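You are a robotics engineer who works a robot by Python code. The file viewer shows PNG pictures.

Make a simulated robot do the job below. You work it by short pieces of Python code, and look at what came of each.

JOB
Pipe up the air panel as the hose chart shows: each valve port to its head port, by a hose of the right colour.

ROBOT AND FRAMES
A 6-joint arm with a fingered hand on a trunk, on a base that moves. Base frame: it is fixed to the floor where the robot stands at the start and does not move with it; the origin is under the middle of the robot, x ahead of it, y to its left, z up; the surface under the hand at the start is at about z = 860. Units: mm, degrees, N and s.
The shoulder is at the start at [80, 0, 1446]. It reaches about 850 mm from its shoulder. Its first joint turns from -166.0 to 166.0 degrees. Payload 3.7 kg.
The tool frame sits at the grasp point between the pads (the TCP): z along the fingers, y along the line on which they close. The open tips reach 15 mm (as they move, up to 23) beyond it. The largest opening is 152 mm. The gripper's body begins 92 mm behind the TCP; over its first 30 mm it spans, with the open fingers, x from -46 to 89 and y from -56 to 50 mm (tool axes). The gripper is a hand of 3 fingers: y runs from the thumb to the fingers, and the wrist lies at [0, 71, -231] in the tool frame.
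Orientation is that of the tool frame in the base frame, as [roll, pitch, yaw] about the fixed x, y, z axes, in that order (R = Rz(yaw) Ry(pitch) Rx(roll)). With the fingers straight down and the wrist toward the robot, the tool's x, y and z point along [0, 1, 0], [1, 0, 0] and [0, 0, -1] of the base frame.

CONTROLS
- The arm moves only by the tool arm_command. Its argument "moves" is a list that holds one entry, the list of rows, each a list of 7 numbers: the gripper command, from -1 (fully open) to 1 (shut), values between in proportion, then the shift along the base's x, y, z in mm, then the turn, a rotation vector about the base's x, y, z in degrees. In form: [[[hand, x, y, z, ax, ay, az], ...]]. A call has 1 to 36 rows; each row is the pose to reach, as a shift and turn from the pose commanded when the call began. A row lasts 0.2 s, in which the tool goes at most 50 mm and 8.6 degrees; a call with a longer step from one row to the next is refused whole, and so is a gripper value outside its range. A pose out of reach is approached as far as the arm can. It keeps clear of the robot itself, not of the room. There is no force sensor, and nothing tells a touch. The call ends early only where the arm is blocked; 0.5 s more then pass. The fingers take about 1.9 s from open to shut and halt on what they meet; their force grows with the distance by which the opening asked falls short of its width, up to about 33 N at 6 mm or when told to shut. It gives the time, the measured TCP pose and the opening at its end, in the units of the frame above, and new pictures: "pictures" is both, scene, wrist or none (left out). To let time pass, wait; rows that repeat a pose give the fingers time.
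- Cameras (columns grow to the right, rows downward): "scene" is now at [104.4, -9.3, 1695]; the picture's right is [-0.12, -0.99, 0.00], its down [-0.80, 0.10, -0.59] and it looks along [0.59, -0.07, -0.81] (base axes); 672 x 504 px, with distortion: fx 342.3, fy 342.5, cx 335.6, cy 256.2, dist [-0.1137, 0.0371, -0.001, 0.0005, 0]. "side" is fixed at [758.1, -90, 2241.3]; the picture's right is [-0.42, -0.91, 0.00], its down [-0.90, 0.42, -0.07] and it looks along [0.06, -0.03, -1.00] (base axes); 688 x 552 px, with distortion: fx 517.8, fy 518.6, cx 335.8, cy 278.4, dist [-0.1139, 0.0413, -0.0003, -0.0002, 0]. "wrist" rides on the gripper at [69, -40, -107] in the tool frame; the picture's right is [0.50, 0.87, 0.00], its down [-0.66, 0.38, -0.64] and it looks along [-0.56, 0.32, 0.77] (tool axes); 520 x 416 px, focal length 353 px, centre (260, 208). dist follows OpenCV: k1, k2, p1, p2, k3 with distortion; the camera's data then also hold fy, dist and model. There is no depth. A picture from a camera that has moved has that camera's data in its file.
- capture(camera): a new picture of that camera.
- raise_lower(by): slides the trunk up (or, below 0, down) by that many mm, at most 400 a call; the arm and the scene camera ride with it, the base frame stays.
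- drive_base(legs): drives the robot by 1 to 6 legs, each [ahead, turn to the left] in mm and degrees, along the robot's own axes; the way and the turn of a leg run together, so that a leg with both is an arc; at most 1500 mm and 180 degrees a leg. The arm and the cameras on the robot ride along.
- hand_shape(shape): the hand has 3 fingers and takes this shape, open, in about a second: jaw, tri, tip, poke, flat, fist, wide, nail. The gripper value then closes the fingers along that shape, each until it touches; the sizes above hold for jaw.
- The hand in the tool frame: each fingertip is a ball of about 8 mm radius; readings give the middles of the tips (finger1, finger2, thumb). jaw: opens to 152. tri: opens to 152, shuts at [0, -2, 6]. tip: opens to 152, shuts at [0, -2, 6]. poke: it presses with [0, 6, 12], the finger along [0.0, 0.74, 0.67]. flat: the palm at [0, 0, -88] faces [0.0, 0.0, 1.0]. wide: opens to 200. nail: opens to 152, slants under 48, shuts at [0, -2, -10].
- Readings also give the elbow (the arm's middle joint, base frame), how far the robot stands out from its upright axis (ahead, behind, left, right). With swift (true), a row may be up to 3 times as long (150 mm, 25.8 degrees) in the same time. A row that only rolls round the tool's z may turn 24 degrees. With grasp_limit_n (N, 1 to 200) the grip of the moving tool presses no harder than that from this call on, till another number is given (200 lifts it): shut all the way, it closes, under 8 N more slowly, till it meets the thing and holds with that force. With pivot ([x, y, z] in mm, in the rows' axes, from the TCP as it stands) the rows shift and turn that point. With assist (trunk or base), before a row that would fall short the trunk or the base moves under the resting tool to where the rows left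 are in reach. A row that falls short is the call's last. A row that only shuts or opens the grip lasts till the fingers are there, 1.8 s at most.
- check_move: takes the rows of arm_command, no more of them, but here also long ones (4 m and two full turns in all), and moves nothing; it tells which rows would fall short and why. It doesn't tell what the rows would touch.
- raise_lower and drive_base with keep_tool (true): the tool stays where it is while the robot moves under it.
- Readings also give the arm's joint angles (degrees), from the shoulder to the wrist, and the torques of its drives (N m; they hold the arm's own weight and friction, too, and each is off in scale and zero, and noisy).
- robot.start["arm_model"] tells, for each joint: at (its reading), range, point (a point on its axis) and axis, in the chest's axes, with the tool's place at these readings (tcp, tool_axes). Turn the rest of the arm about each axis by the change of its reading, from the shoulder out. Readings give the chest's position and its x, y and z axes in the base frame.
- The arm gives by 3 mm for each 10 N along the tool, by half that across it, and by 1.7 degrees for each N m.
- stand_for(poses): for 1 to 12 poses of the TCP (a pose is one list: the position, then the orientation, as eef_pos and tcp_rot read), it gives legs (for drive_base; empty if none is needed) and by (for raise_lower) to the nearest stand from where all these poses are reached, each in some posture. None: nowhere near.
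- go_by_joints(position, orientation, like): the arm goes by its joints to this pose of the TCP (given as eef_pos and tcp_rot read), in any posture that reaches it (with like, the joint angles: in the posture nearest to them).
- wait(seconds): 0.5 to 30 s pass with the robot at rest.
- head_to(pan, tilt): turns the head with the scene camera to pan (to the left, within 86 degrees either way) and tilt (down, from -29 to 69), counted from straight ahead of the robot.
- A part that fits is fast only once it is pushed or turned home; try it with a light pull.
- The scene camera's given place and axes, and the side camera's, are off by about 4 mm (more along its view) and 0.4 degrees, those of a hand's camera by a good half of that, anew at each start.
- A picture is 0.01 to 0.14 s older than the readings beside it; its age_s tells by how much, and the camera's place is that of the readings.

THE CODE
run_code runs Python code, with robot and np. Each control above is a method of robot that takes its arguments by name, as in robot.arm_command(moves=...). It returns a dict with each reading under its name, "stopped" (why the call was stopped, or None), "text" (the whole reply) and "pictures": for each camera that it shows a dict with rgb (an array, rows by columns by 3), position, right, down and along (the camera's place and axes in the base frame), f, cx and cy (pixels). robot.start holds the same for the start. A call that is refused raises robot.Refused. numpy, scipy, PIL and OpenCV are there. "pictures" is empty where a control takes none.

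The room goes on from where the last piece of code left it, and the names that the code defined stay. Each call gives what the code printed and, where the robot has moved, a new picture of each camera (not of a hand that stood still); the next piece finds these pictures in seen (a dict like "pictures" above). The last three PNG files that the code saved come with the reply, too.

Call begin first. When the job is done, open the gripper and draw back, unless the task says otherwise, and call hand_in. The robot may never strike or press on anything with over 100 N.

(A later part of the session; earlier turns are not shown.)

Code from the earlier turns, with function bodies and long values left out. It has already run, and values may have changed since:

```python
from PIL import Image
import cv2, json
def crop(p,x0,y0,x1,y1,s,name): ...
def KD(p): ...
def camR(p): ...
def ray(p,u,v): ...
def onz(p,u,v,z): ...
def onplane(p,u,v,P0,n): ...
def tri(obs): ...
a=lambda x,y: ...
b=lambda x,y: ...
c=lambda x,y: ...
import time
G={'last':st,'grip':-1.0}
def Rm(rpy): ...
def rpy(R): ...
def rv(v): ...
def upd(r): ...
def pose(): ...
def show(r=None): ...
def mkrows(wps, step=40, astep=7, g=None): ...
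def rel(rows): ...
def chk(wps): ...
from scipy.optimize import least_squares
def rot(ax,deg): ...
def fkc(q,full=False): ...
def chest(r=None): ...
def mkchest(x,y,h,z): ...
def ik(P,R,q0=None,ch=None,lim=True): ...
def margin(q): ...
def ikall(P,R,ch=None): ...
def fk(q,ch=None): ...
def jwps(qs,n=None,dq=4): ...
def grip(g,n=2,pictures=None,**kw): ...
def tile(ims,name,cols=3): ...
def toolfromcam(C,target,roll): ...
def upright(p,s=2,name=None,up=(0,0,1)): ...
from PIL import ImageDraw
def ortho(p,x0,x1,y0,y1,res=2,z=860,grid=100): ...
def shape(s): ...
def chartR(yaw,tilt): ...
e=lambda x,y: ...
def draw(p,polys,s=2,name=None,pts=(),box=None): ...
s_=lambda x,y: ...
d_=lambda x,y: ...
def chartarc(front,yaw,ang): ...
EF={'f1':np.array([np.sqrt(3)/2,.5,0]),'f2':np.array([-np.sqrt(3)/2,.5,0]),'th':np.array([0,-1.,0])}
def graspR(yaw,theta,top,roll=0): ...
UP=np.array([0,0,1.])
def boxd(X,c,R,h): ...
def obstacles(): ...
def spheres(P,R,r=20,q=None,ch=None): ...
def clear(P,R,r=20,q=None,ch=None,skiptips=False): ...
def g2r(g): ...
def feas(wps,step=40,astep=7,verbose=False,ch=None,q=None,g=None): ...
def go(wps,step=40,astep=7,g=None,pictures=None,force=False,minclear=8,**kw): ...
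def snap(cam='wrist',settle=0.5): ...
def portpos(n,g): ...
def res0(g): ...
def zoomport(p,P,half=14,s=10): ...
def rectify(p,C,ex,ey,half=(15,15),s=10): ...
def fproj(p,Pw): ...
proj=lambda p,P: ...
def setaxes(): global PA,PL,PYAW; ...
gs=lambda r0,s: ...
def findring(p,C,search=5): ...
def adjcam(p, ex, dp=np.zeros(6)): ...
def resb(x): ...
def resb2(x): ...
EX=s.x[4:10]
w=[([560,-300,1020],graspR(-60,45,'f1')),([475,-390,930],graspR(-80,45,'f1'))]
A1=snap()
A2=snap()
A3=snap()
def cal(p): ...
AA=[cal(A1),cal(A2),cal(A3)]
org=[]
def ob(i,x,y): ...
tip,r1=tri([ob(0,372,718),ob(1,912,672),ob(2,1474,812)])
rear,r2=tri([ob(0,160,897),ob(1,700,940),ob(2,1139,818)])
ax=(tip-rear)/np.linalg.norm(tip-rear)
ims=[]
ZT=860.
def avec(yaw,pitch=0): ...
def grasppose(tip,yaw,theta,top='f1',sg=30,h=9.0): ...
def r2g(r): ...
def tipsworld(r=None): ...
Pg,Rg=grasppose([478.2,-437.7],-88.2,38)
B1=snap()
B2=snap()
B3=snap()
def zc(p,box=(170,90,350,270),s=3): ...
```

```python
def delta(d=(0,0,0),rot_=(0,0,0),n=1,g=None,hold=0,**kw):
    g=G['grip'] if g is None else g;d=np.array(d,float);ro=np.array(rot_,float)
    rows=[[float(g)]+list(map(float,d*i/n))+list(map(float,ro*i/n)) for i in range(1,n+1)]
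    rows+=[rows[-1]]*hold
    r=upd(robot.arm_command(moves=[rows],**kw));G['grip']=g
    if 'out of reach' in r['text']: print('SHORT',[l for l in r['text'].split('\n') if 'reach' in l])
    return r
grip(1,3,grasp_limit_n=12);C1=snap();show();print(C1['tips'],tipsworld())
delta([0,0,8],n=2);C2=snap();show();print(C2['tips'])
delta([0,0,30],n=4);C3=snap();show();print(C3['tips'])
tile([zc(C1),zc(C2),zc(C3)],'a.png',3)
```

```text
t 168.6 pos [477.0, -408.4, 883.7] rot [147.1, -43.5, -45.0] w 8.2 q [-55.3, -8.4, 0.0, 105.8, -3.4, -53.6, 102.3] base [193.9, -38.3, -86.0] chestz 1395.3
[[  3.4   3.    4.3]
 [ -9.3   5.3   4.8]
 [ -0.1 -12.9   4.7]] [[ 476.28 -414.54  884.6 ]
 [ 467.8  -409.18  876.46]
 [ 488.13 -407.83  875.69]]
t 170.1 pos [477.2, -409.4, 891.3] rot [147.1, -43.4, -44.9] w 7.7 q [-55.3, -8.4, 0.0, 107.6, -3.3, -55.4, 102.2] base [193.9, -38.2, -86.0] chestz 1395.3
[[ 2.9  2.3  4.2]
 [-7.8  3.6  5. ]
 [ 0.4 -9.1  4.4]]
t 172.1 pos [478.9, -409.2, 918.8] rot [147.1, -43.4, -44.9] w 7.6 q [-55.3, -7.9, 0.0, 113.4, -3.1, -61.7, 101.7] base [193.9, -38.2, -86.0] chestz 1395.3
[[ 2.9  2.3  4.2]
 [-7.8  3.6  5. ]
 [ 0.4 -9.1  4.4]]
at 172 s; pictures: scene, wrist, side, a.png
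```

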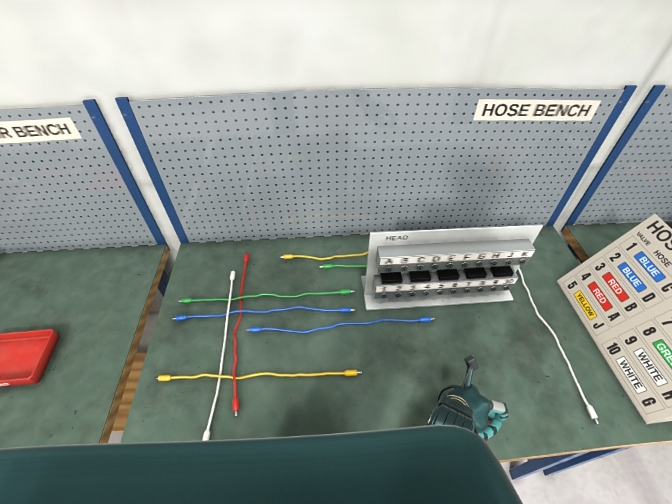

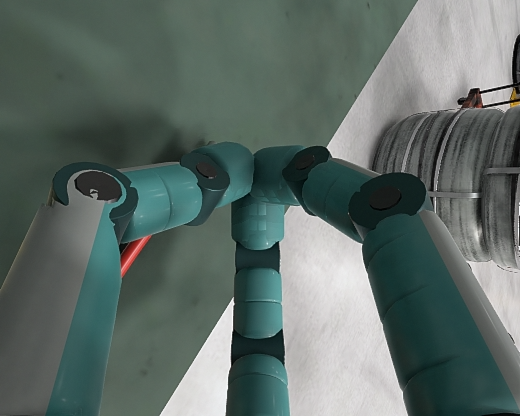

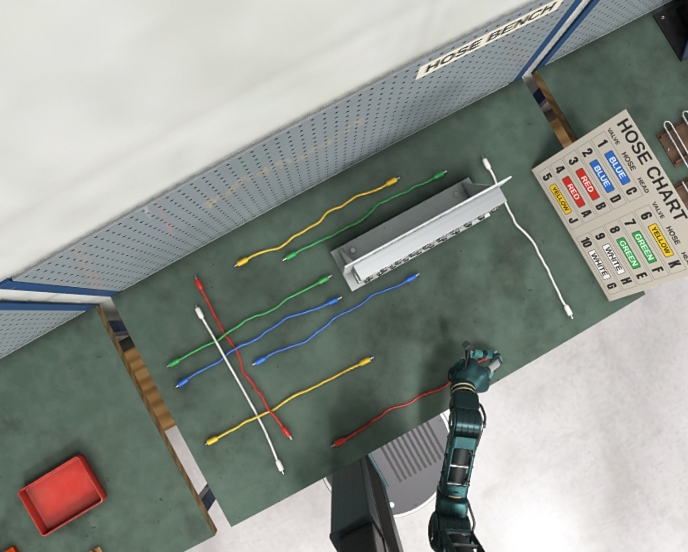

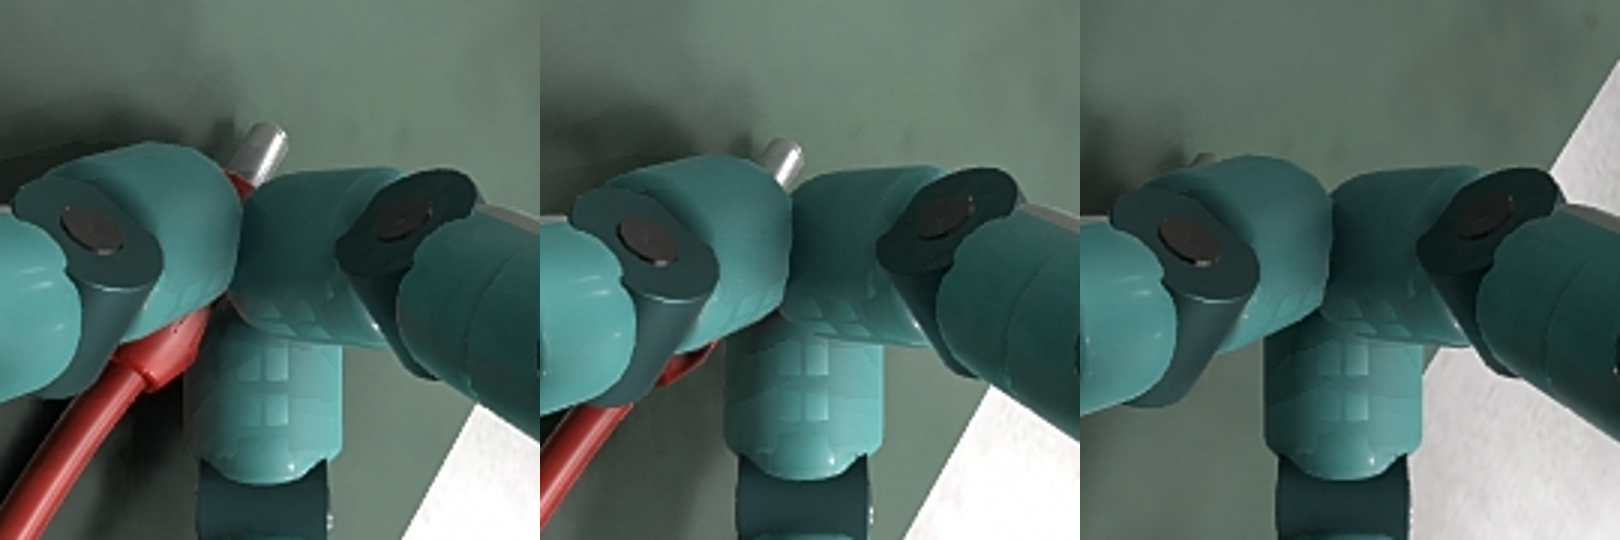

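```python
def redmask(p):
    im=p['rgb'].astype(np.float32);return np.clip((im[...,0]-im[...,1])/(im[...,0]+20)/0.4,0,1)
def bodycent(p):
    m=(redmask(p)>0.5).astype(np.uint8);m=cv2.morphologyEx(m,cv2.MORPH_OPEN,cv2.getStructuringElement(cv2.MORPH_ELLIPSE,(23,23)))
    ys,xs=np.nonzero(m);return np.array([xs.mean(),ys.mean()])
grip(r2g(24),3);delta([0,0,-30],n=3)
out=[]
for k in range(9):
    p=snap();c_=bodycent(p);print(k,p['P'],tipsworld()[1:,2],c_,onz(cal(p),*c_,867),G['last']['joint torques'][1:4],p['tips'][1:].ravel())
    if k>3 and abs(c_[0]-out[-2][0])<1.5: break
    out.append(c_);delta([0,0,-2])
```

```text
0 [ 477.6 -408.5  890.1] [876.82 877.26] [222.67 187.63] [ 479.28 -410.28  867.  ] [4.09, 1.21, 4.63] [-20.7  11.8   6.1   0.8 -24.8   5.9]
1 [ 478.8 -408.7  889.5] [876.17 876.71] [225.75 187.2 ] [ 479.16 -409.84  867.  ] [4.38, 1.43, 4.09] [-20.7  11.8   6.1   0.8 -24.8   5.9]
2 [ 478.3 -409.2  887.6] [874.3  874.79] [228.75 187.63] [ 478.69 -410.64  867.  ] [4.4, 0.81, 3.29] [-20.7  11.8   6.1   0.8 -24.8   5.9]
3 [ 478.1 -410.3  884.9] [871.6  872.09] [231.25 188.02] [ 479.63 -410.57  867.  ] [4.3, 1.5, 3.99] [-20.7  11.8   6.1   0.8 -24.8   5.9]
4 [ 478.4 -410.   883.3] [869.97 870.51] [234.27 188.64] [ 478.36 -410.55  867.  ] [3.92, 1.5, 3.46] [-20.7  11.8   6.1   0.8 -24.8   5.9]
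5 [ 479.6 -408.7  881.9] [868.5  869.18] [236.02 189.66] [ 478.04 -410.5   867.  ] [2.53, 0.7, 3.17] [-20.7  11.8   6.1   0.8 -24.8   5.9]
6 [ 479.6 -408.6  881.8] [868.36 869.21] [236.35 189.44] [ 477.89 -410.03  867.  ] [1.71, 1.68, 1.48] [-20.7  11.8   6.1  -0.2 -22.9   5.8]
7 [ 479.8 -408.5  881.7] [868.6  869.11] [236.91 189.82] [ 477.9  -409.93  867.  ] [0.26, 1.0, 0.12] [-20.4  12.    6.   -0.2 -22.9   5.8]
at 184 s; pictures: scene, wrist, side
```

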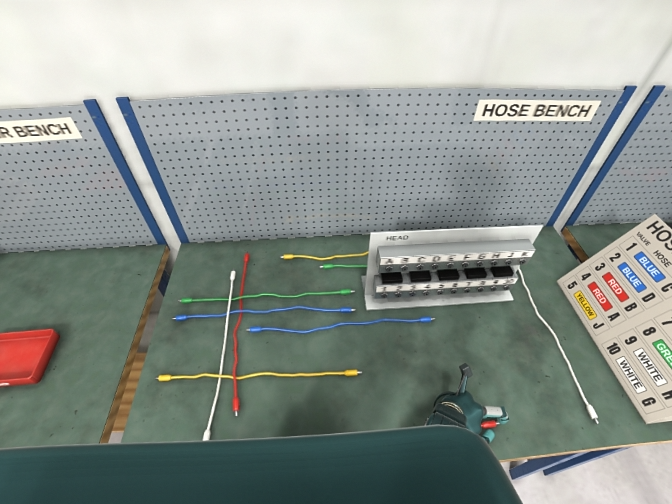

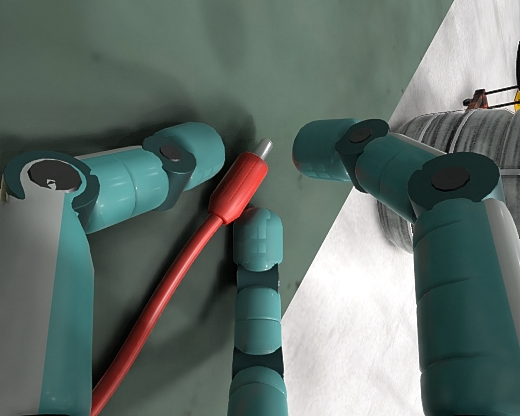

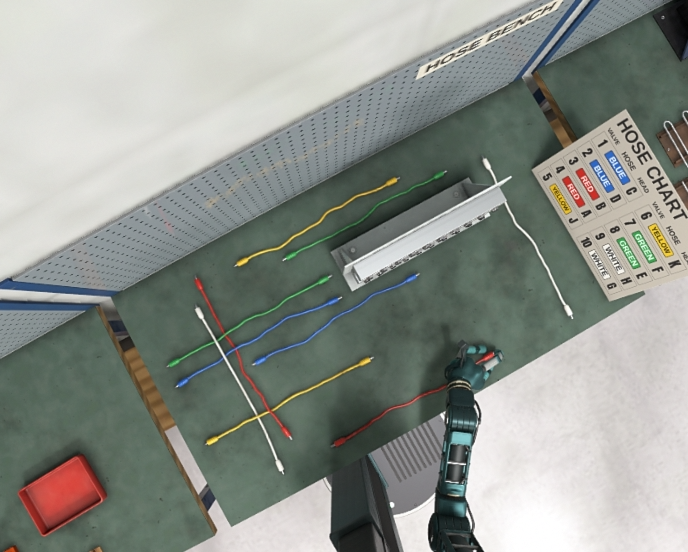

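```python
grip(r2g(14),4,grasp_limit_n=200);C1=snap();show();print(C1['tips'],tipsworld())
delta([0,0,10],n=3);C2=snap();show();print(C2['tips'])
delta([0,0,30],n=4);C3=snap();show();print(C3['tips'])
tile([zc(C1),zc(C2),zc(C3)],'a.png',3)
```

```text
t 186.1 pos [479.2, -410.6, 881.2] rot [146.9, -43.7, -44.7] w 18.3 q [-55.2, -8.2, 0.0, 104.9, -3.3, -52.9, 102.0] base [193.9, -38.3, -86.0] chestz 1395.2
[[  0.5  -0.3  -2.9]
 [ -9.5   6.    3.9]
 [ -0.6 -11.5   2.3]] [[ 479.64 -408.45  883.18]
 [ 469.28 -410.85  874.64]
 [ 488.81 -408.33  874.85]]
t 187.7 pos [477.9, -408.7, 886.0] rot [147.2, -43.2, -45.0] w 17.0 q [-55.3, -8.2, 0.0, 106.6, -3.1, -54.8, 102.1] base [193.9, -38.2, -86.0] chestz 1395.8
[[  1.4  -0.3  -2.1]
 [ -9.5   6.    3.9]
 [  0.6 -12.1   3. ]]
t 189.6 pos [478.3, -408.5, 916.9] rot [147.1, -43.2, -44.9] w 12.2 q [-55.2, -7.8, 0.0, 112.8, -2.9, -61.4, 101.6] base [193.9, -38.2, -86.0] chestz 1395.8
[[ 12.1   6.8   5.8]
 [-11.4   7.3   6. ]
 [ -0.5 -14.3   6.6]]
at 190 s; pictures: scene, wrist, side, a.png
```

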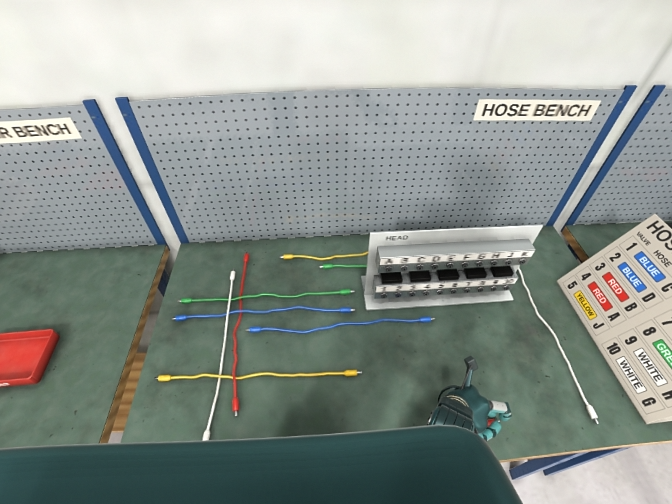

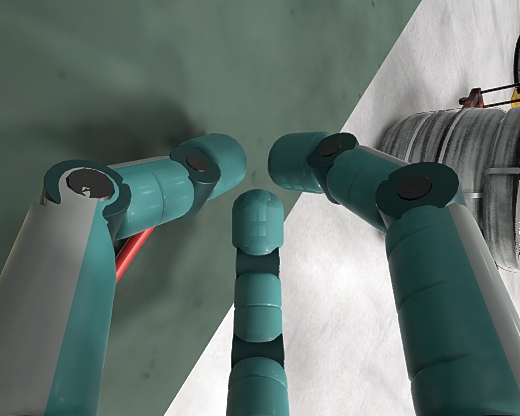

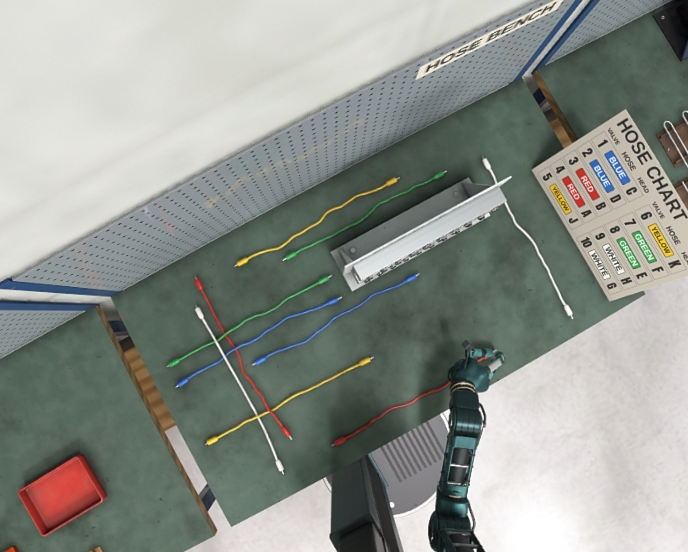

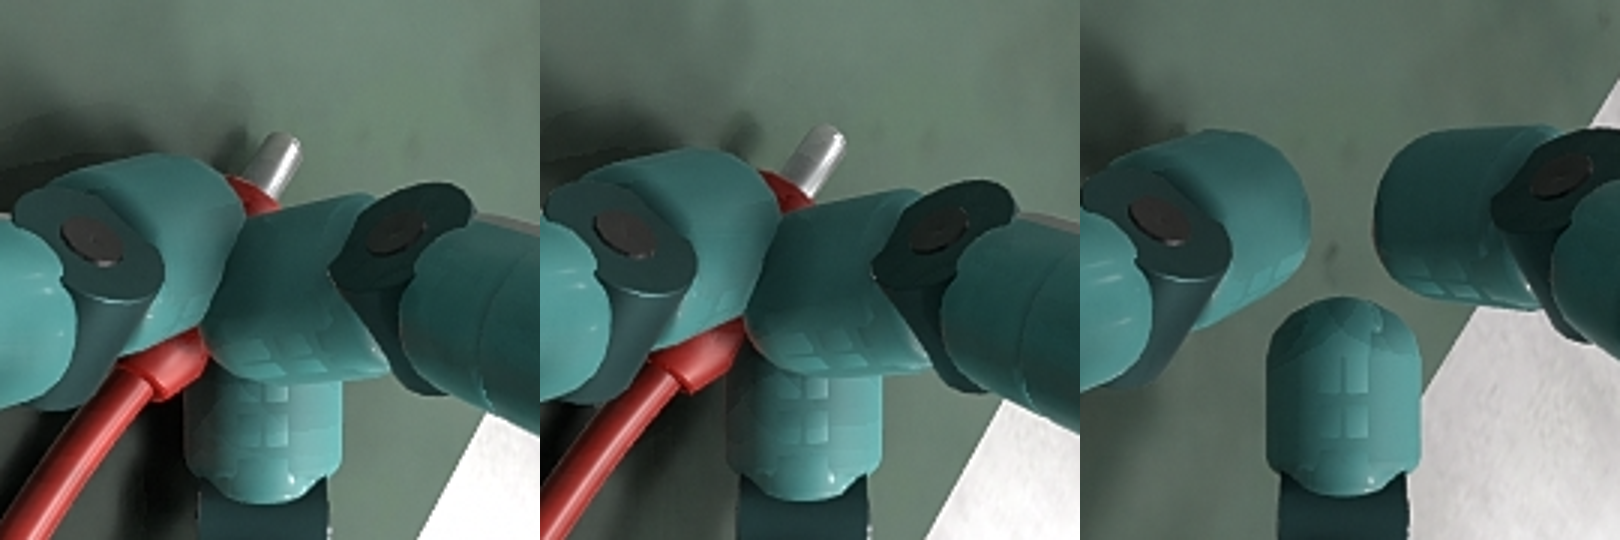

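```python
grip(r2g(30),3);p=snap()
c_=bodycent(p);print(onz(cal(p),*c_,867))
Image.fromarray(draw(cal(p),[[[478.2,-437.7,867],[476.8,-393.7,867]]],2)).save('b.png')
Pg,Rg=grasppose([478.2,-437.7],-88.2,50,sg=28,h=8.8)
go([(Pg+[0,0,20],Rg)],g=r2g(21),minclear=0);grip(r2g(21),2)
go([(Pg+[0,0,-3.5],Rg)],step=6,minclear=-10);C0=snap();print(C0['tips'],tipsworld())
grip(1,3,grasp_limit_n=4);C1=snap();show();print(C1['tips'],tipsworld())
delta([0,0,10],n=5);C2=snap();show();print(C2['tips'])
delta([0,0,20],n=5);C3=snap();show();print(C3['tips'])
tile([zc(C0),zc(C1),zc(C2),zc(C3)],'a.png',2)
```

```text
[ 480.51 -402.36  867.  ]
[[ 18.3  10.6   5.9]
 [-16.5  10.6   6.2]
 [ -0.2 -19.8   5. ]] [[ 478.59 -432.59  889.69]
 [ 460.71 -410.45  869.65]
 [ 495.11 -407.78  870.24]]
t 196.3 pos [479.1, -412.7, 880.2] rot [157.4, -34.5, -51.3] w 12.7 q [-47.6, -4.1, 0.0, 107.0, 10.8, -66.3, 96.2] base [193.9, -38.3, -86.0] chestz 1394.7
[[  7.7   4.7   6.1]
 [-13.3   8.2   5.6]
 [  0.3 -14.1   5.3]] [[ 479.21 -423.52  881.41]
 [ 465.37 -411.12  871.  ]
 [ 491.48 -410.59  871.87]]
t 198.3 pos [478.7, -412.9, 885.7] rot [157.2, -34.1, -51.1] w 12.1 q [-47.6, -3.9, 0.0, 108.5, 10.6, -68.3, 96.6] base [193.9, -38.2, -86.0] chestz 1395.9
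[[  5.3   2.9   3.8]
 [-13.    7.4   5.9]
 [  0.2 -13.8   4.6]]
t 200.3 pos [477.6, -412.0, 906.7] rot [157.2, -34.1, -51.1] w 0.0 q [-47.5, -3.5, 0.0, 112.6, 10.4, -72.7, 97.5] base [193.9, -38.2, -86.0] chestz 1395.9
[[ 5.9  3.6  6.5]
 [-6.7  4.2  5.7]
 [ 0.5 -7.4  7.1]]
at 200 s; pictures: scene, wrist, side, b.png, a.png
```

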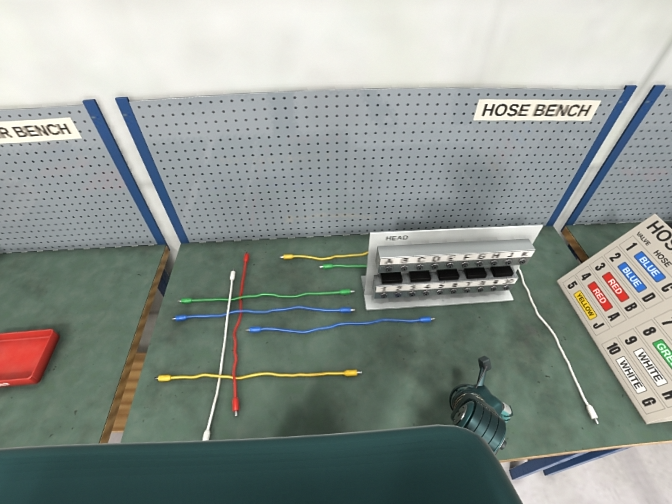

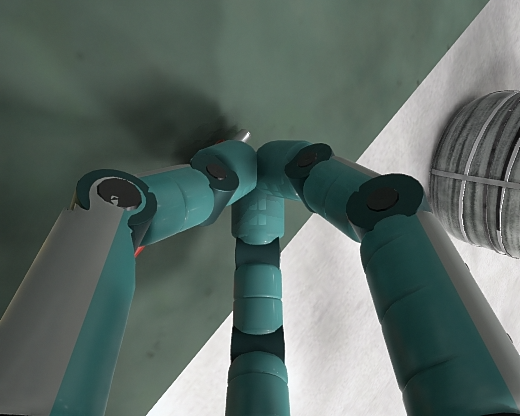

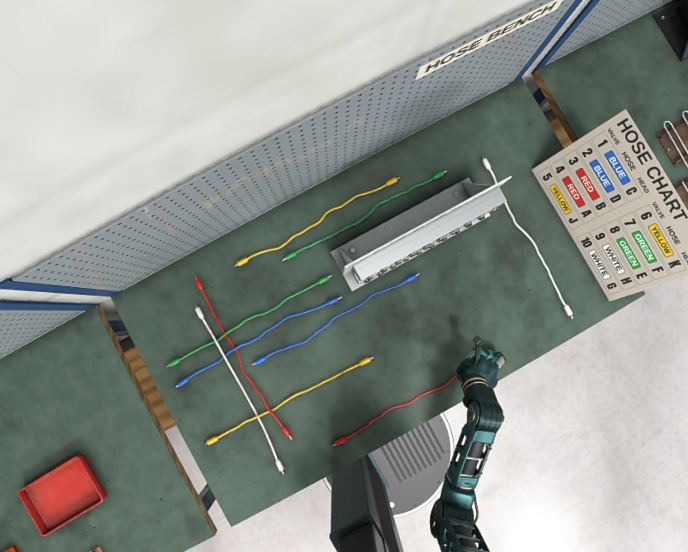

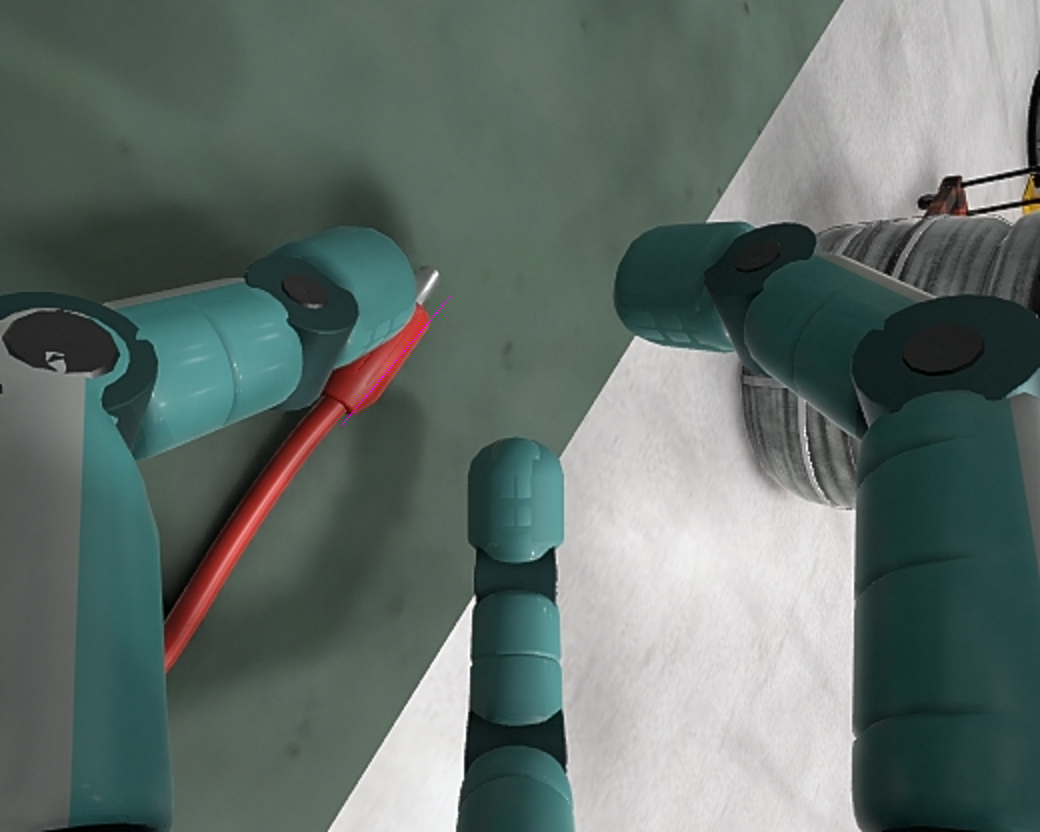

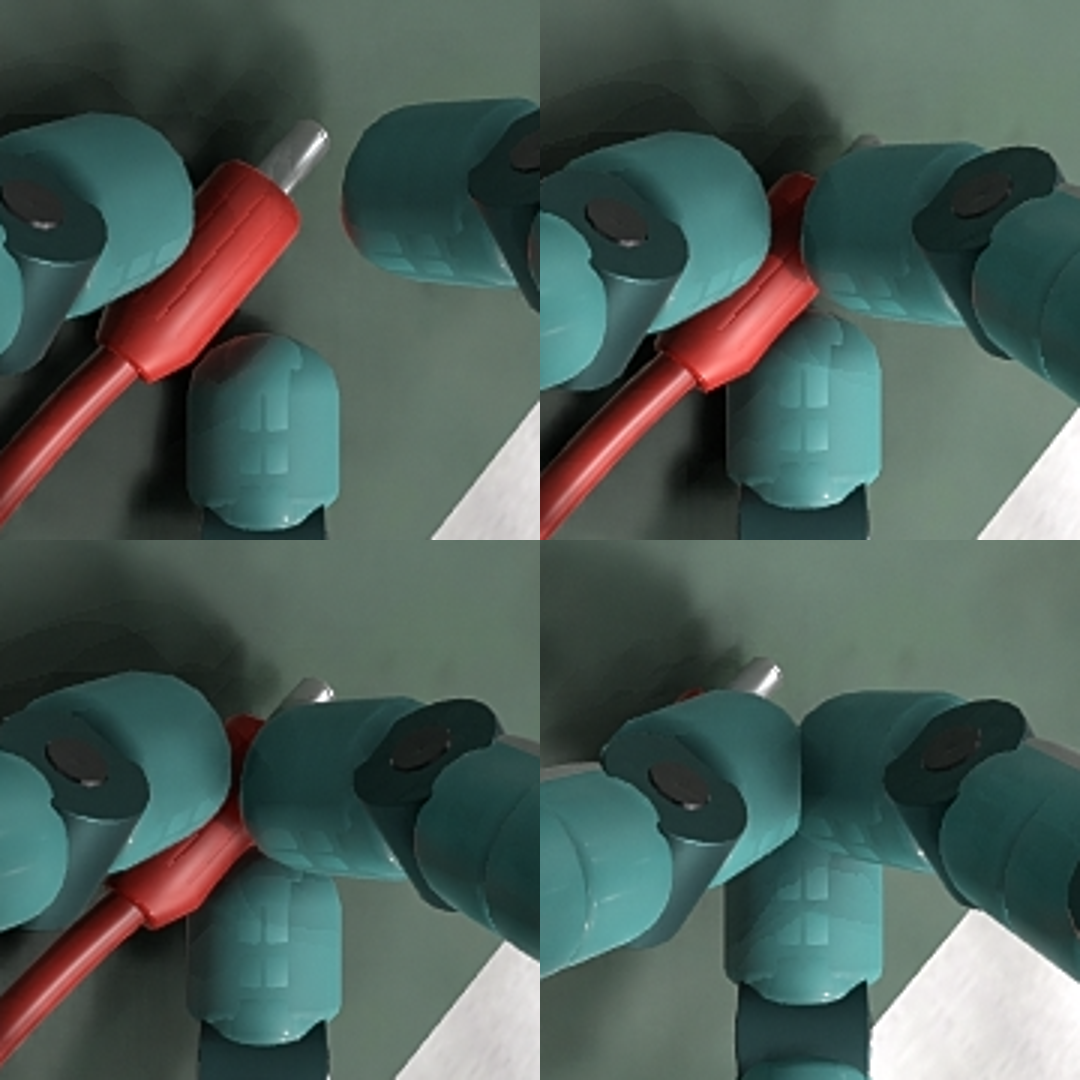

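```python
from scipy.spatial import ConvexHull
SLV=[(12,5.8),(13.4,7),(38,7),(44,4.3)];STM=[(0,2.1),(0.7,2.6),(2.2,3),(12.5,3)]
_an=np.linspace(0,2*np.pi,28,endpoint=False)
def ringpts(tip,ax,prof):
    e1=np.cross(ax,[0.13,0.21,0.97]);e1/=np.linalg.norm(e1);e2=np.cross(ax,e1)
    c_=np.outer(np.cos(_an),e1)+np.outer(np.sin(_an),e2)
    return np.vstack([tip-ax*s+c_*r for s,r in prof])
def sdist(p,pts,px):
    uv=fproj(p,pts);eq=ConvexHull(uv).equations
    return (px@eq[:,:2].T+eq[:,2]).max(1)
def outline(p,pts):
    uv=fproj(p,pts);h=ConvexHull(uv).vertices;return uv[np.r_[h,h[0]]]
def maps(p,col):
    im=cv2.GaussianBlur(p['rgb'].astype(np.float32),(0,0),0.6);R_,G_,B_=im[...,0],im[...,1],im[...,2];S_=R_+G_+B_+25
    sm=lambda x,a_,b_:np.clip((x-a_)/(b_-a_),0,1)
    rg=(R_+3)/(G_+3);bg=(B_+3)/(G_+3)
    fing=(rg<0.63)&(bg>0.86)&(bg<1.22)
    fing=cv2.morphologyEx(fing.astype(np.uint8),cv2.MORPH_OPEN,np.ones((4,4),np.uint8))
    fing=cv2.dilate(cv2.morphologyEx(fing,cv2.MORPH_CLOSE,np.ones((5,5),np.uint8)),np.ones((3,3),np.uint8))>0
    if col=='red': L=sm((R_-G_)/S_,-0.02,0.30)
    elif col=='yellow': L=sm(((R_+G_)/2-B_)/S_,0.04,0.28)
    elif col=='blue': L=sm((B_-(R_+G_)/2)/S_,0.0,0.24)
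    elif col=='green': L=sm((G_-(R_+B_)/2)/S_,0.08,0.24)
    else: L=sm(rg,0.84,0.98)
    Ls=sm(rg,0.84,0.96)*sm(bg,0.86,0.93)
    return L,Ls,fing
def plugres(p,M,tip,ax,px,ws=0.6,sig=0.8):
    L,Ls,fing=M;ix=(px[:,1].astype(int),px[:,0].astype(int))
    d1=sdist(p,ringpts(tip,ax,SLV),px);d2=sdist(p,ringpts(tip,ax,STM),px);d3=sdist(p,ringpts(tip,ax,[(43,3.6),(60,5.5)]),px)
    m1=1/(1+np.exp(np.clip(d1/sig*1.7,-30,30)));m2=1/(1+np.exp(np.clip(d2/sig*1.7,-30,30)));m3=1/(1+np.exp(np.clip(d3/sig*1.7,-30,30)))
    return m1,m2,m3,L[ix],Ls[ix]
def fitplug(ps,col,f,x0,prior=None,ws=0.6,iters=(4,2,1),band=5):
    # f(x)->(tip,axis); ps: calibrated pictures
    if isinstance(ps,dict): ps=[ps]
    Ms=[maps(p,col) for p in ps];x=np.array(x0,float)
    for sc in iters:
        data=[]
        for p,M in zip(ps,Ms):
            tip,ax=f(x);pts=np.vstack([ringpts(tip,ax,SLV),ringpts(tip,ax,STM)]);uv=fproj(p,pts);bd=band*sc*0.7+2
            lo=np.maximum(uv.min(0)-bd-2,0).astype(int);hi=np.minimum(uv.max(0)+bd+2,[p['rgb'].shape[1]-1,p['rgb'].shape[0]-1]).astype(int)
            px=np.mgrid[lo[0]:hi[0]+1,lo[1]:hi[1]+1].reshape(2,-1).T.astype(float)
            d=np.minimum(sdist(p,ringpts(tip,ax,SLV),px),sdist(p,ringpts(tip,ax,STM),px))
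            px=px[(d<bd)&~M[2][px[:,1].astype(int),px[:,0].astype(int)]]
            if sc>1: px=px[::2]
            data.append(px)
        def res(x):
            tip,ax=f(x);out=[]
            for p,M,px in zip(ps,Ms,data):
                m1,m2,m3,L,Ls=plugres(p,M,tip,ax,px,sig=0.8*sc)
                if col=='white': out.append((np.maximum(m1,m2)-L)*(1-m3*(1-m1)))
                else:
                    out.append((m1-L)*(1-m3*(1-m1)))
                    out.append(ws*(m2-Ls)*(1-m1)*(1-L))
            if prior is not None: out.append(prior(x))
            return np.concatenate(out)
        s=least_squares(res,x,x_scale=1.0,diff_step=None,jac=lambda x:njac(res,x),max_nfev=20,xtol=1e-5);x=s.x
    return x,float(np.sqrt(np.mean(s.fun**2))),s
def njac(fn,x,h=0.05):
    r0=fn(x);return np.stack([(fn(x+h*np.eye(len(x))[i])-r0)/h for i in range(len(x))],1)
def overlay(p,tip,ax,half=65,s=4,extra=()):
    u,v=proj(p,tip-ax*20)[0];x0,y0=int(u)-half,int(v)-half
    I=Image.fromarray(p['rgb']).crop((x0,y0,x0+2*half,y0+2*half)).resize((2*half*s,2*half*s),Image.BICUBIC);d=ImageDraw.Draw(I)
    for pr in (SLV,STM):
        d.line([tuple(q) for q in (outline(p,ringpts(tip,ax,pr))-[x0,y0]+.5)*s],fill=(255,0,255))
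    for pts in extra: d.line([tuple(q) for q in (proj(p,pts)-[x0,y0]+.5)*s],fill=(0,255,255))
    return np.array(I)
lying=lambda x:(np.array([x[0],x[1],ZT+7]),avec(x[2]))
free5=lambda x:(np.array(x[:3]),avec(x[3],x[4]))
t0=time.time();ims=[]
for A in AA+[cal(B2)]:
    x,rms,s=fitplug(A,'red',lying,[477,-436,-86]);print(x,rms)
    x5,rms,s=fitplug(A,'red',free5,[x[0],x[1],867,x[2],0],iters=(1,));print('   free',x5,rms)
    ims.append(overlay(A,*lying(x)))
print(time.time()-t0);tile(ims,'a.png',2)
```

```text
[ 479.03 -436.62  -86.42] 0.07156147863739329
   free [ 478.54 -436.8   865.49  -87.5    -3.27] 0.06640147452292464
[ 478.08 -438.11  -85.98] 0.07031767372450706
   free [ 478.08 -438.11  867.    -85.98    0.  ] 0.07035852661476737
[ 478.58 -437.14  -85.85] 0.06383982150329792
   free [ 478.08 -437.33  865.35  -86.77   -2.97] 0.060113556709214484
[ 479.49 -437.8   -84.75] 0.10066556126520486
   free [ 479.1  -437.71  866.2   -86.27   -2.75] 0.09656622810680554
2.426039695739746
at 200 s; pictures: a.png
```

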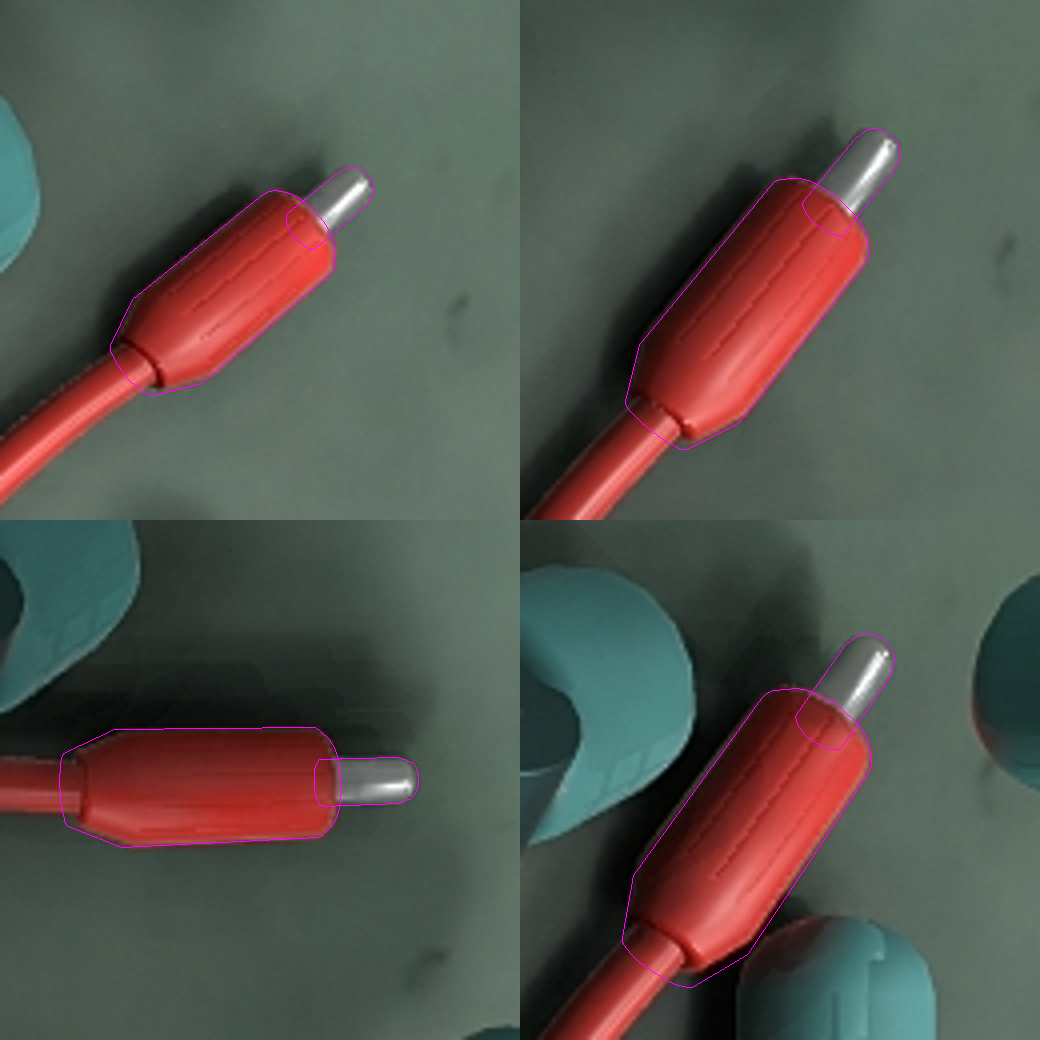

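```python
def gR(yaw,theta,psi,roll=0):
    EF['tmp']=np.array([np.cos(np.radians(psi)),np.sin(np.radians(psi)),0]);R=graspR(yaw,theta,'tmp',roll);del EF['tmp'];return R
def tipsat(r): return np.array([EF[k]*r+[0,0,6] for k in ('f1','f2','th')])
def lookplug(col,guess,show_=True):
    p=cal(snap());x,rms,s=fitplug(p,col,lying,guess);print('plug',x,round(rms,3));return x,p
for th in (90,80,70,60):
  for psi in (180,120,60,0,240,300):
    so=ikall([478,-410,875],gR(-87,th,psi));print(th,psi,[(s.round().astype(int).tolist(),round(margin(s))) for s in so])
```

```text
90 180 []
90 120 []
90 60 [([-31, 23, 0, 77, 39, -115, 74], 0)]
90 0 [([-32, 11, 0, 95, 33, -83, 125], 32)]
90 240 [([-50, 15, 0, 89, -40, -95, -106], 20)]
90 300 [([-43, 6, 0, 101, -9, -68, -166], 6)]
80 180 []
80 120 []
80 60 [([-34, 17, 0, 88, 33, -111, 74], 4)]
80 0 [([-36, 5, 0, 102, 27, -76, 123], 39)]
80 240 [([-55, 11, 0, 92, -48, -92, -99], 23)]
80 300 [([-48, 1, 0, 104, -20, -60, -161], 11)]
70 180 []
70 120 []
70 60 [([-38, 12, 0, 96, 25, -106, 73], 9)]
70 0 [([-40, 0, 0, 106, 20, -66, 122], 41)]
70 240 [([-60, 7, 0, 92, -57, -89, -90], 26)]
70 300 [([-53, -3, 0, 104, -34, -53, -151], 21), ([-53, -3, 0, 104, 146, 53, 29], 2)]
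60 180 []
60 120 []
60 60 [([-43, 6, 0, 101, 18, -98, 72], 17)]
60 0 [([-45, -5, 0, 107, 12, -55, 122], 40)]
60 240 [([-65, 5, 0, 89, -67, -88, -80], 27)]
60 300 [([-59, -6, 0, 101, -52, -48, -137], 35), ([-59, -6, 0, 101, 128, 48, 43], 7)]
at 200 s; pictures: none, as the robot has not moved
```

```python
FA={'f1':30,'f2':150,'th':270};FI={'f1':0,'f2':1,'th':2}
def roles(psi):
    d={k:((v-psi+180)%360-180) for k,v in FA.items()}
    front=min(d,key=lambda k:abs(d[k]));rear=max(d,key=lambda k:abs(d[k]));lone=[k for k in d if k not in(front,rear)][0]
    return front,rear,lone,np.sign(d[lone])
def poseA(tip,yaw,theta,psi,sg=26,roll=None,r=18,h=8.8):
    fr,re_,lo,sn=roles(psi);a_=avec(yaw);l_=np.cross(UP,a_)
    if roll is None:
        rs=np.linspace(-25,25,101);roll=rs[np.argmin([abs(((tipsat(r)[FI[lo]]-tipsat(r)[FI[re_]])@gR(yaw,theta,psi,x).T)[2]) for x in rs])]
    R=gR(yaw,theta,psi,roll);T=tipsat(r)@R.T
    mid=(T[FI[lo]]+T[FI[re_]])/2
    tp=np.array([tip[0],tip[1],0.])
    P=a_*(tp@a_-sg-T[FI[lo]]@a_)+l_*(tp@l_-mid@l_)+UP*(ZT+h-min(T[:,2]))
    return P,R,roll
grip(r2g(34),2,grasp_limit_n=200)
x,p=lookplug('red',[479,-438,-85])
Pg,Rg,roll=poseA(x,x[2],70,240);print(Pg,roll,roles(240))
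qg=ikall(Pg+[0,0,40],Rg);print(qg)
P,R=pose();go([(P+[0,0,70],None)])
q=np.array(G['last']['joint angles']);qt,_=ik(Pg+[0,0,110],Rg,qg[0])
w=jwps([qt],dq=6);print(feas(w))
go(w,step=45,astep=8)
go([(Pg+[0,0,35],Rg)]);x,p=lookplug('red',x)
Image.fromarray(overlay(p,*lying(x))).save('a.png')
```

```text
plug [ 480.15 -440.04  -86.57] 0.086
[ 475.64 -412.2   877.85] -11.0 ('th', 'f1', 'f2', np.int64(-1))
[array([ -62.4 ,   12.98,    0.  ,   91.6 ,  -63.63,  -97.32, -102.49])]
{'margin': 11.5, 'err': 0.0, 'maxjump': 6.0, 'q': array([ -62.39,   15.82,    0.  ,  103.15,  -66.03, -103.46, -115.73]), 'clear': (90.1, 'table', 'f1tip')}
plug [ 478.57 -441.13  -85.92] 0.094
at 212 s; pictures: scene, wrist, side, a.png
```

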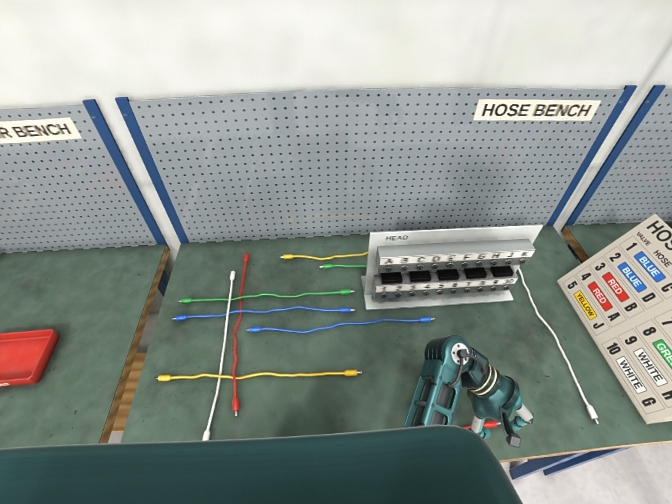

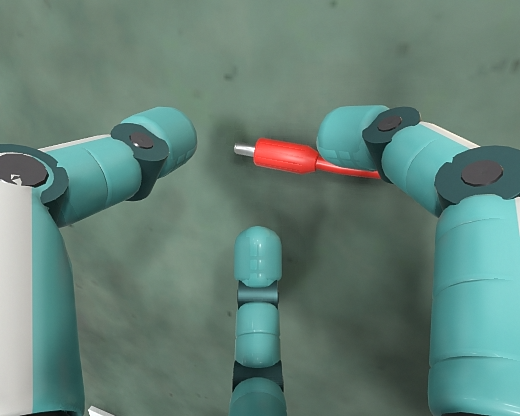

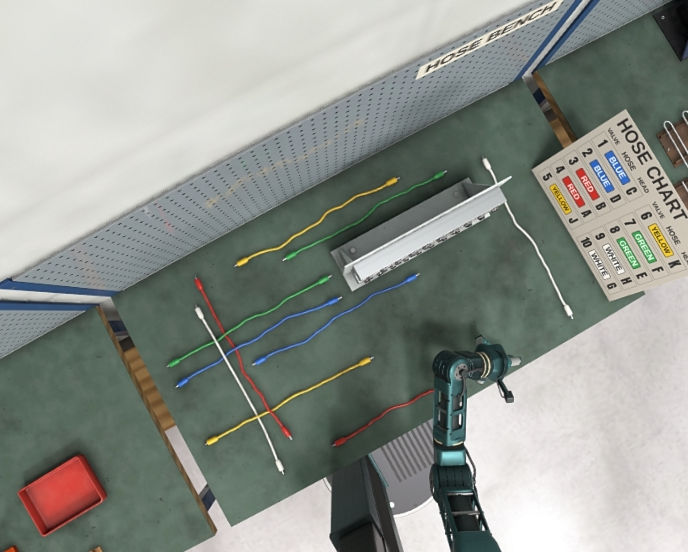

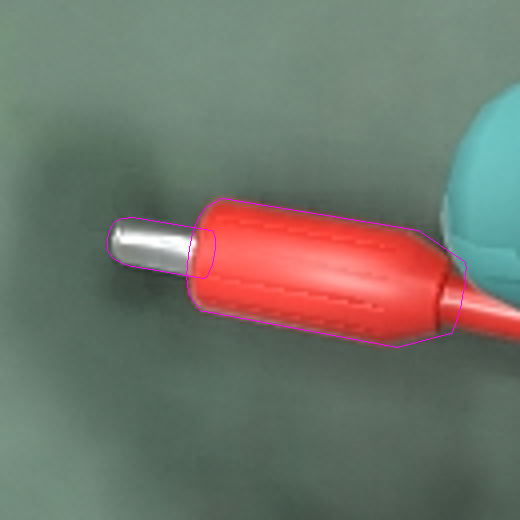

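```python
Pg,Rg,roll=poseA(x,x[2],70,240)
go([(Pg+[0,0,15],Rg)],g=r2g(24),minclear=0);grip(r2g(24),2)
go([(Pg+[0,0,-4],Rg)],step=6,minclear=-10);C0=snap();print(Pg,C0['P'],C0['tips'],tipsworld())
grip(1,3,grasp_limit_n=5);C1=snap();show();print(C1['tips'],tipsworld())
delta([0,0,12],n=5);C2=snap();show();print(C2['tips'])
delta([0,0,20],n=5);C3=snap();show();print(C3['tips'])
tile([zc(C0),zc(C1),zc(C2),zc(C3)],'a.png',2)
```

```text
[ 473.75 -413.35  877.85] [ 475.2 -412.8  879.7] [[ 19.8  11.    5.1]
 [-20.1  11.1   6.6]
 [ -0.9 -23.4   5.9]] [[ 460.47 -397.36  870.55]
 [ 496.76 -413.98  869.48]
 [ 466.33 -434.96  883.38]]
t 217.1 pos [477.3, -412.8, 877.5] rot [-157.1, 0.8, 156.2] w 14.1 q [-62.5, 12.3, 0.0, 83.8, -62.9, -92.7, -94.7] base [193.9, -38.2, -86.0] chestz 1395.0
[[ 14.3   7.8   5.3]
 [-13.6   8.4   5.1]
 [  0.2 -12.3   6.5]] [[ 466.39 -402.39  869.38]
 [ 492.17 -413.07  869.72]
 [ 471.54 -425.41  876.3 ]]
t 219.2 pos [473.8, -411.9, 884.9] rot [-157.3, 0.3, 156.1] w 13.9 q [-62.4, 12.2, 0.0, 85.6, -63.0, -93.7, -96.7] base [193.9, -38.2, -86.0] chestz 1395.2
[[ 11.6   6.7   3.7]
 [-10.    6.6   4.4]
 [ -0.1 -11.4   4.9]]
t 221.6 pos [475.6, -412.1, 905.6] rot [-157.3, 0.3, 156.1] w 0.1 q [-62.4, 12.3, 0.0, 90.0, -63.3, -95.7, -100.6] base [193.9, -38.2, -86.0] chestz 1395.2
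[[ 7.1  4.4  6.3]
 [-6.   4.5  7.4]
 [ 0.  -6.9  7.5]]
at 222 s; pictures: scene, wrist, side, a.png
```

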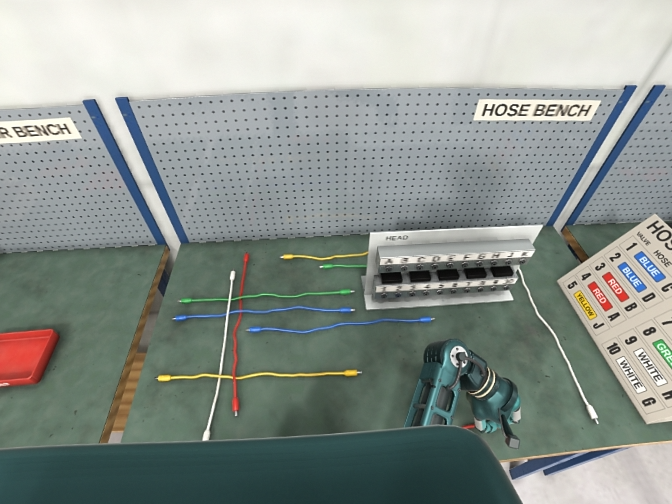

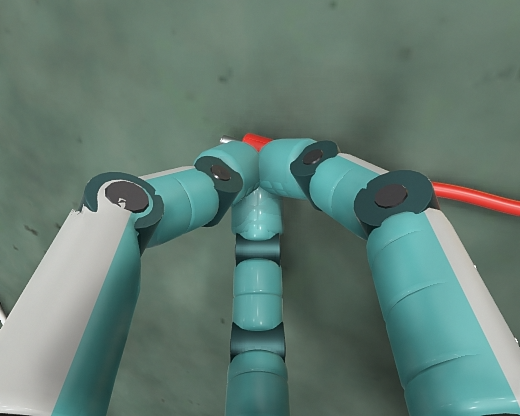

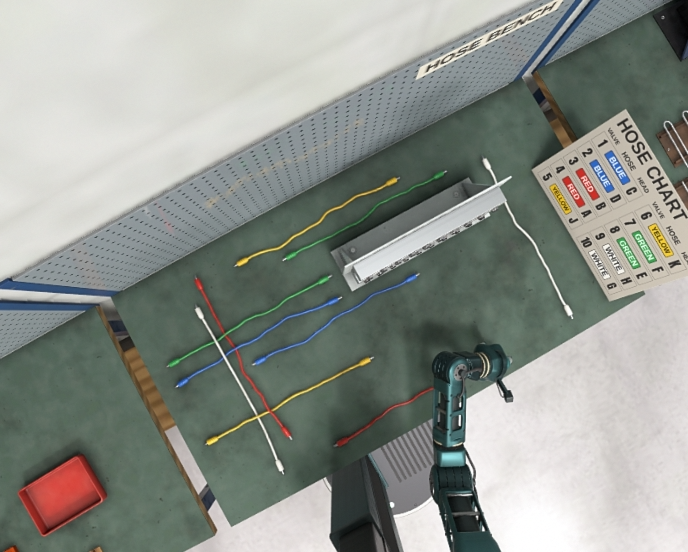

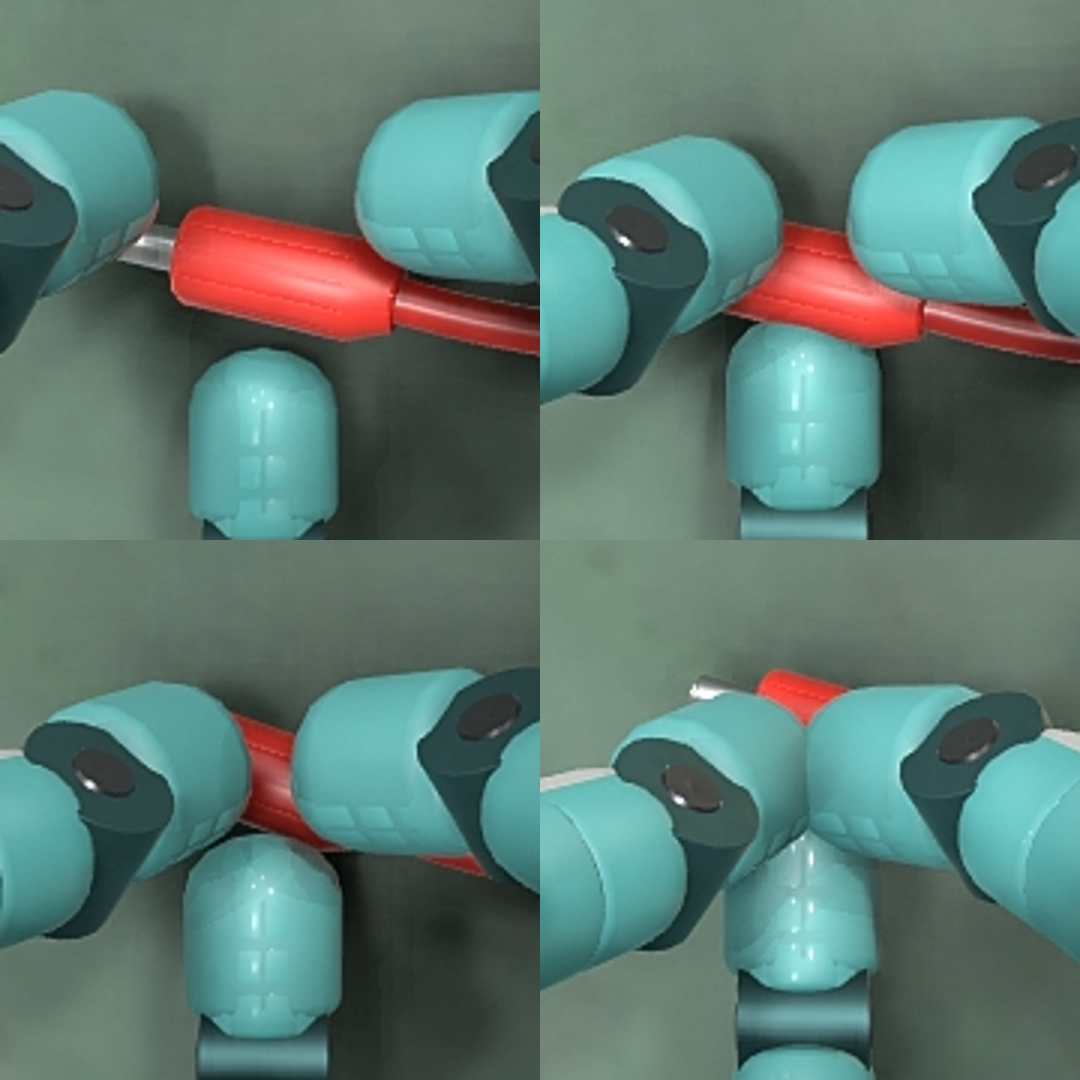

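```python
def trial(theta,psi,sg=26,force=5,pre=4,roll=None,ropen=25,col='red',lift=(12,20),h=8.8):
    global x
    grip(r2g(34),2,grasp_limit_n=200)
    Pg,Rg,ro=poseA(x,x[2],theta,psi,sg,roll,h=h);go([(Pg+[0,0,35],Rg)]);x,p=lookplug(col,x)
    Pg,Rg,ro=poseA(x,x[2],theta,psi,sg,roll,h=h)
    go([(Pg+[0,0,15],Rg)],g=r2g(ropen),minclear=0);grip(r2g(ropen),2)
    go([(Pg+[0,0,-pre],Rg)],step=6,minclear=-12);C=[snap()];print(Pg,C[-1]['P'],C[-1]['tips'].ravel(),tipsworld()[:,2])
    grip(1,3,grasp_limit_n=force);C.append(snap());print(C[-1]['P'],G['last']['grip_width'],C[-1]['tips'].ravel(),tipsworld()[:,2])
    for d in lift:
        delta([0,0,d],n=5);C.append(snap());print(C[-1]['P'],G['last']['grip_width'],C[-1]['tips'].ravel())
    tile([zc(c_) for c_ in C],'a.png',2);return C
C=trial(90,240)
```

```text
plug [ 473.22 -445.31  -90.95] 0.07
[ 469.16 -419.24  874.8 ] [ 468.2 -418.7  873.4] [ 21.7  12.5   7.1 -22.4  11.8   5.8   0.3 -24.8   6.7] [866.14 867.68 866.79]
[ 469.  -420.9  875.3] 17.8 [ 14.4   7.9   5.  -14.6   8.1   5.5   0.3 -14.2   5.9] [870.13 869.89 869.47]
[ 467.5 -418.3  881.6] 16.2 [ 12.    7.2   4.7 -15.3   8.7   5.3   0.4 -14.    5.7]
[ 468.1 -418.3  900.1] 17.1 [ 12.5   8.    4.2 -15.3   8.7   5.3   0.2 -15.1   5.9]
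at 234 s; pictures: scene, wrist, side, a.png
```

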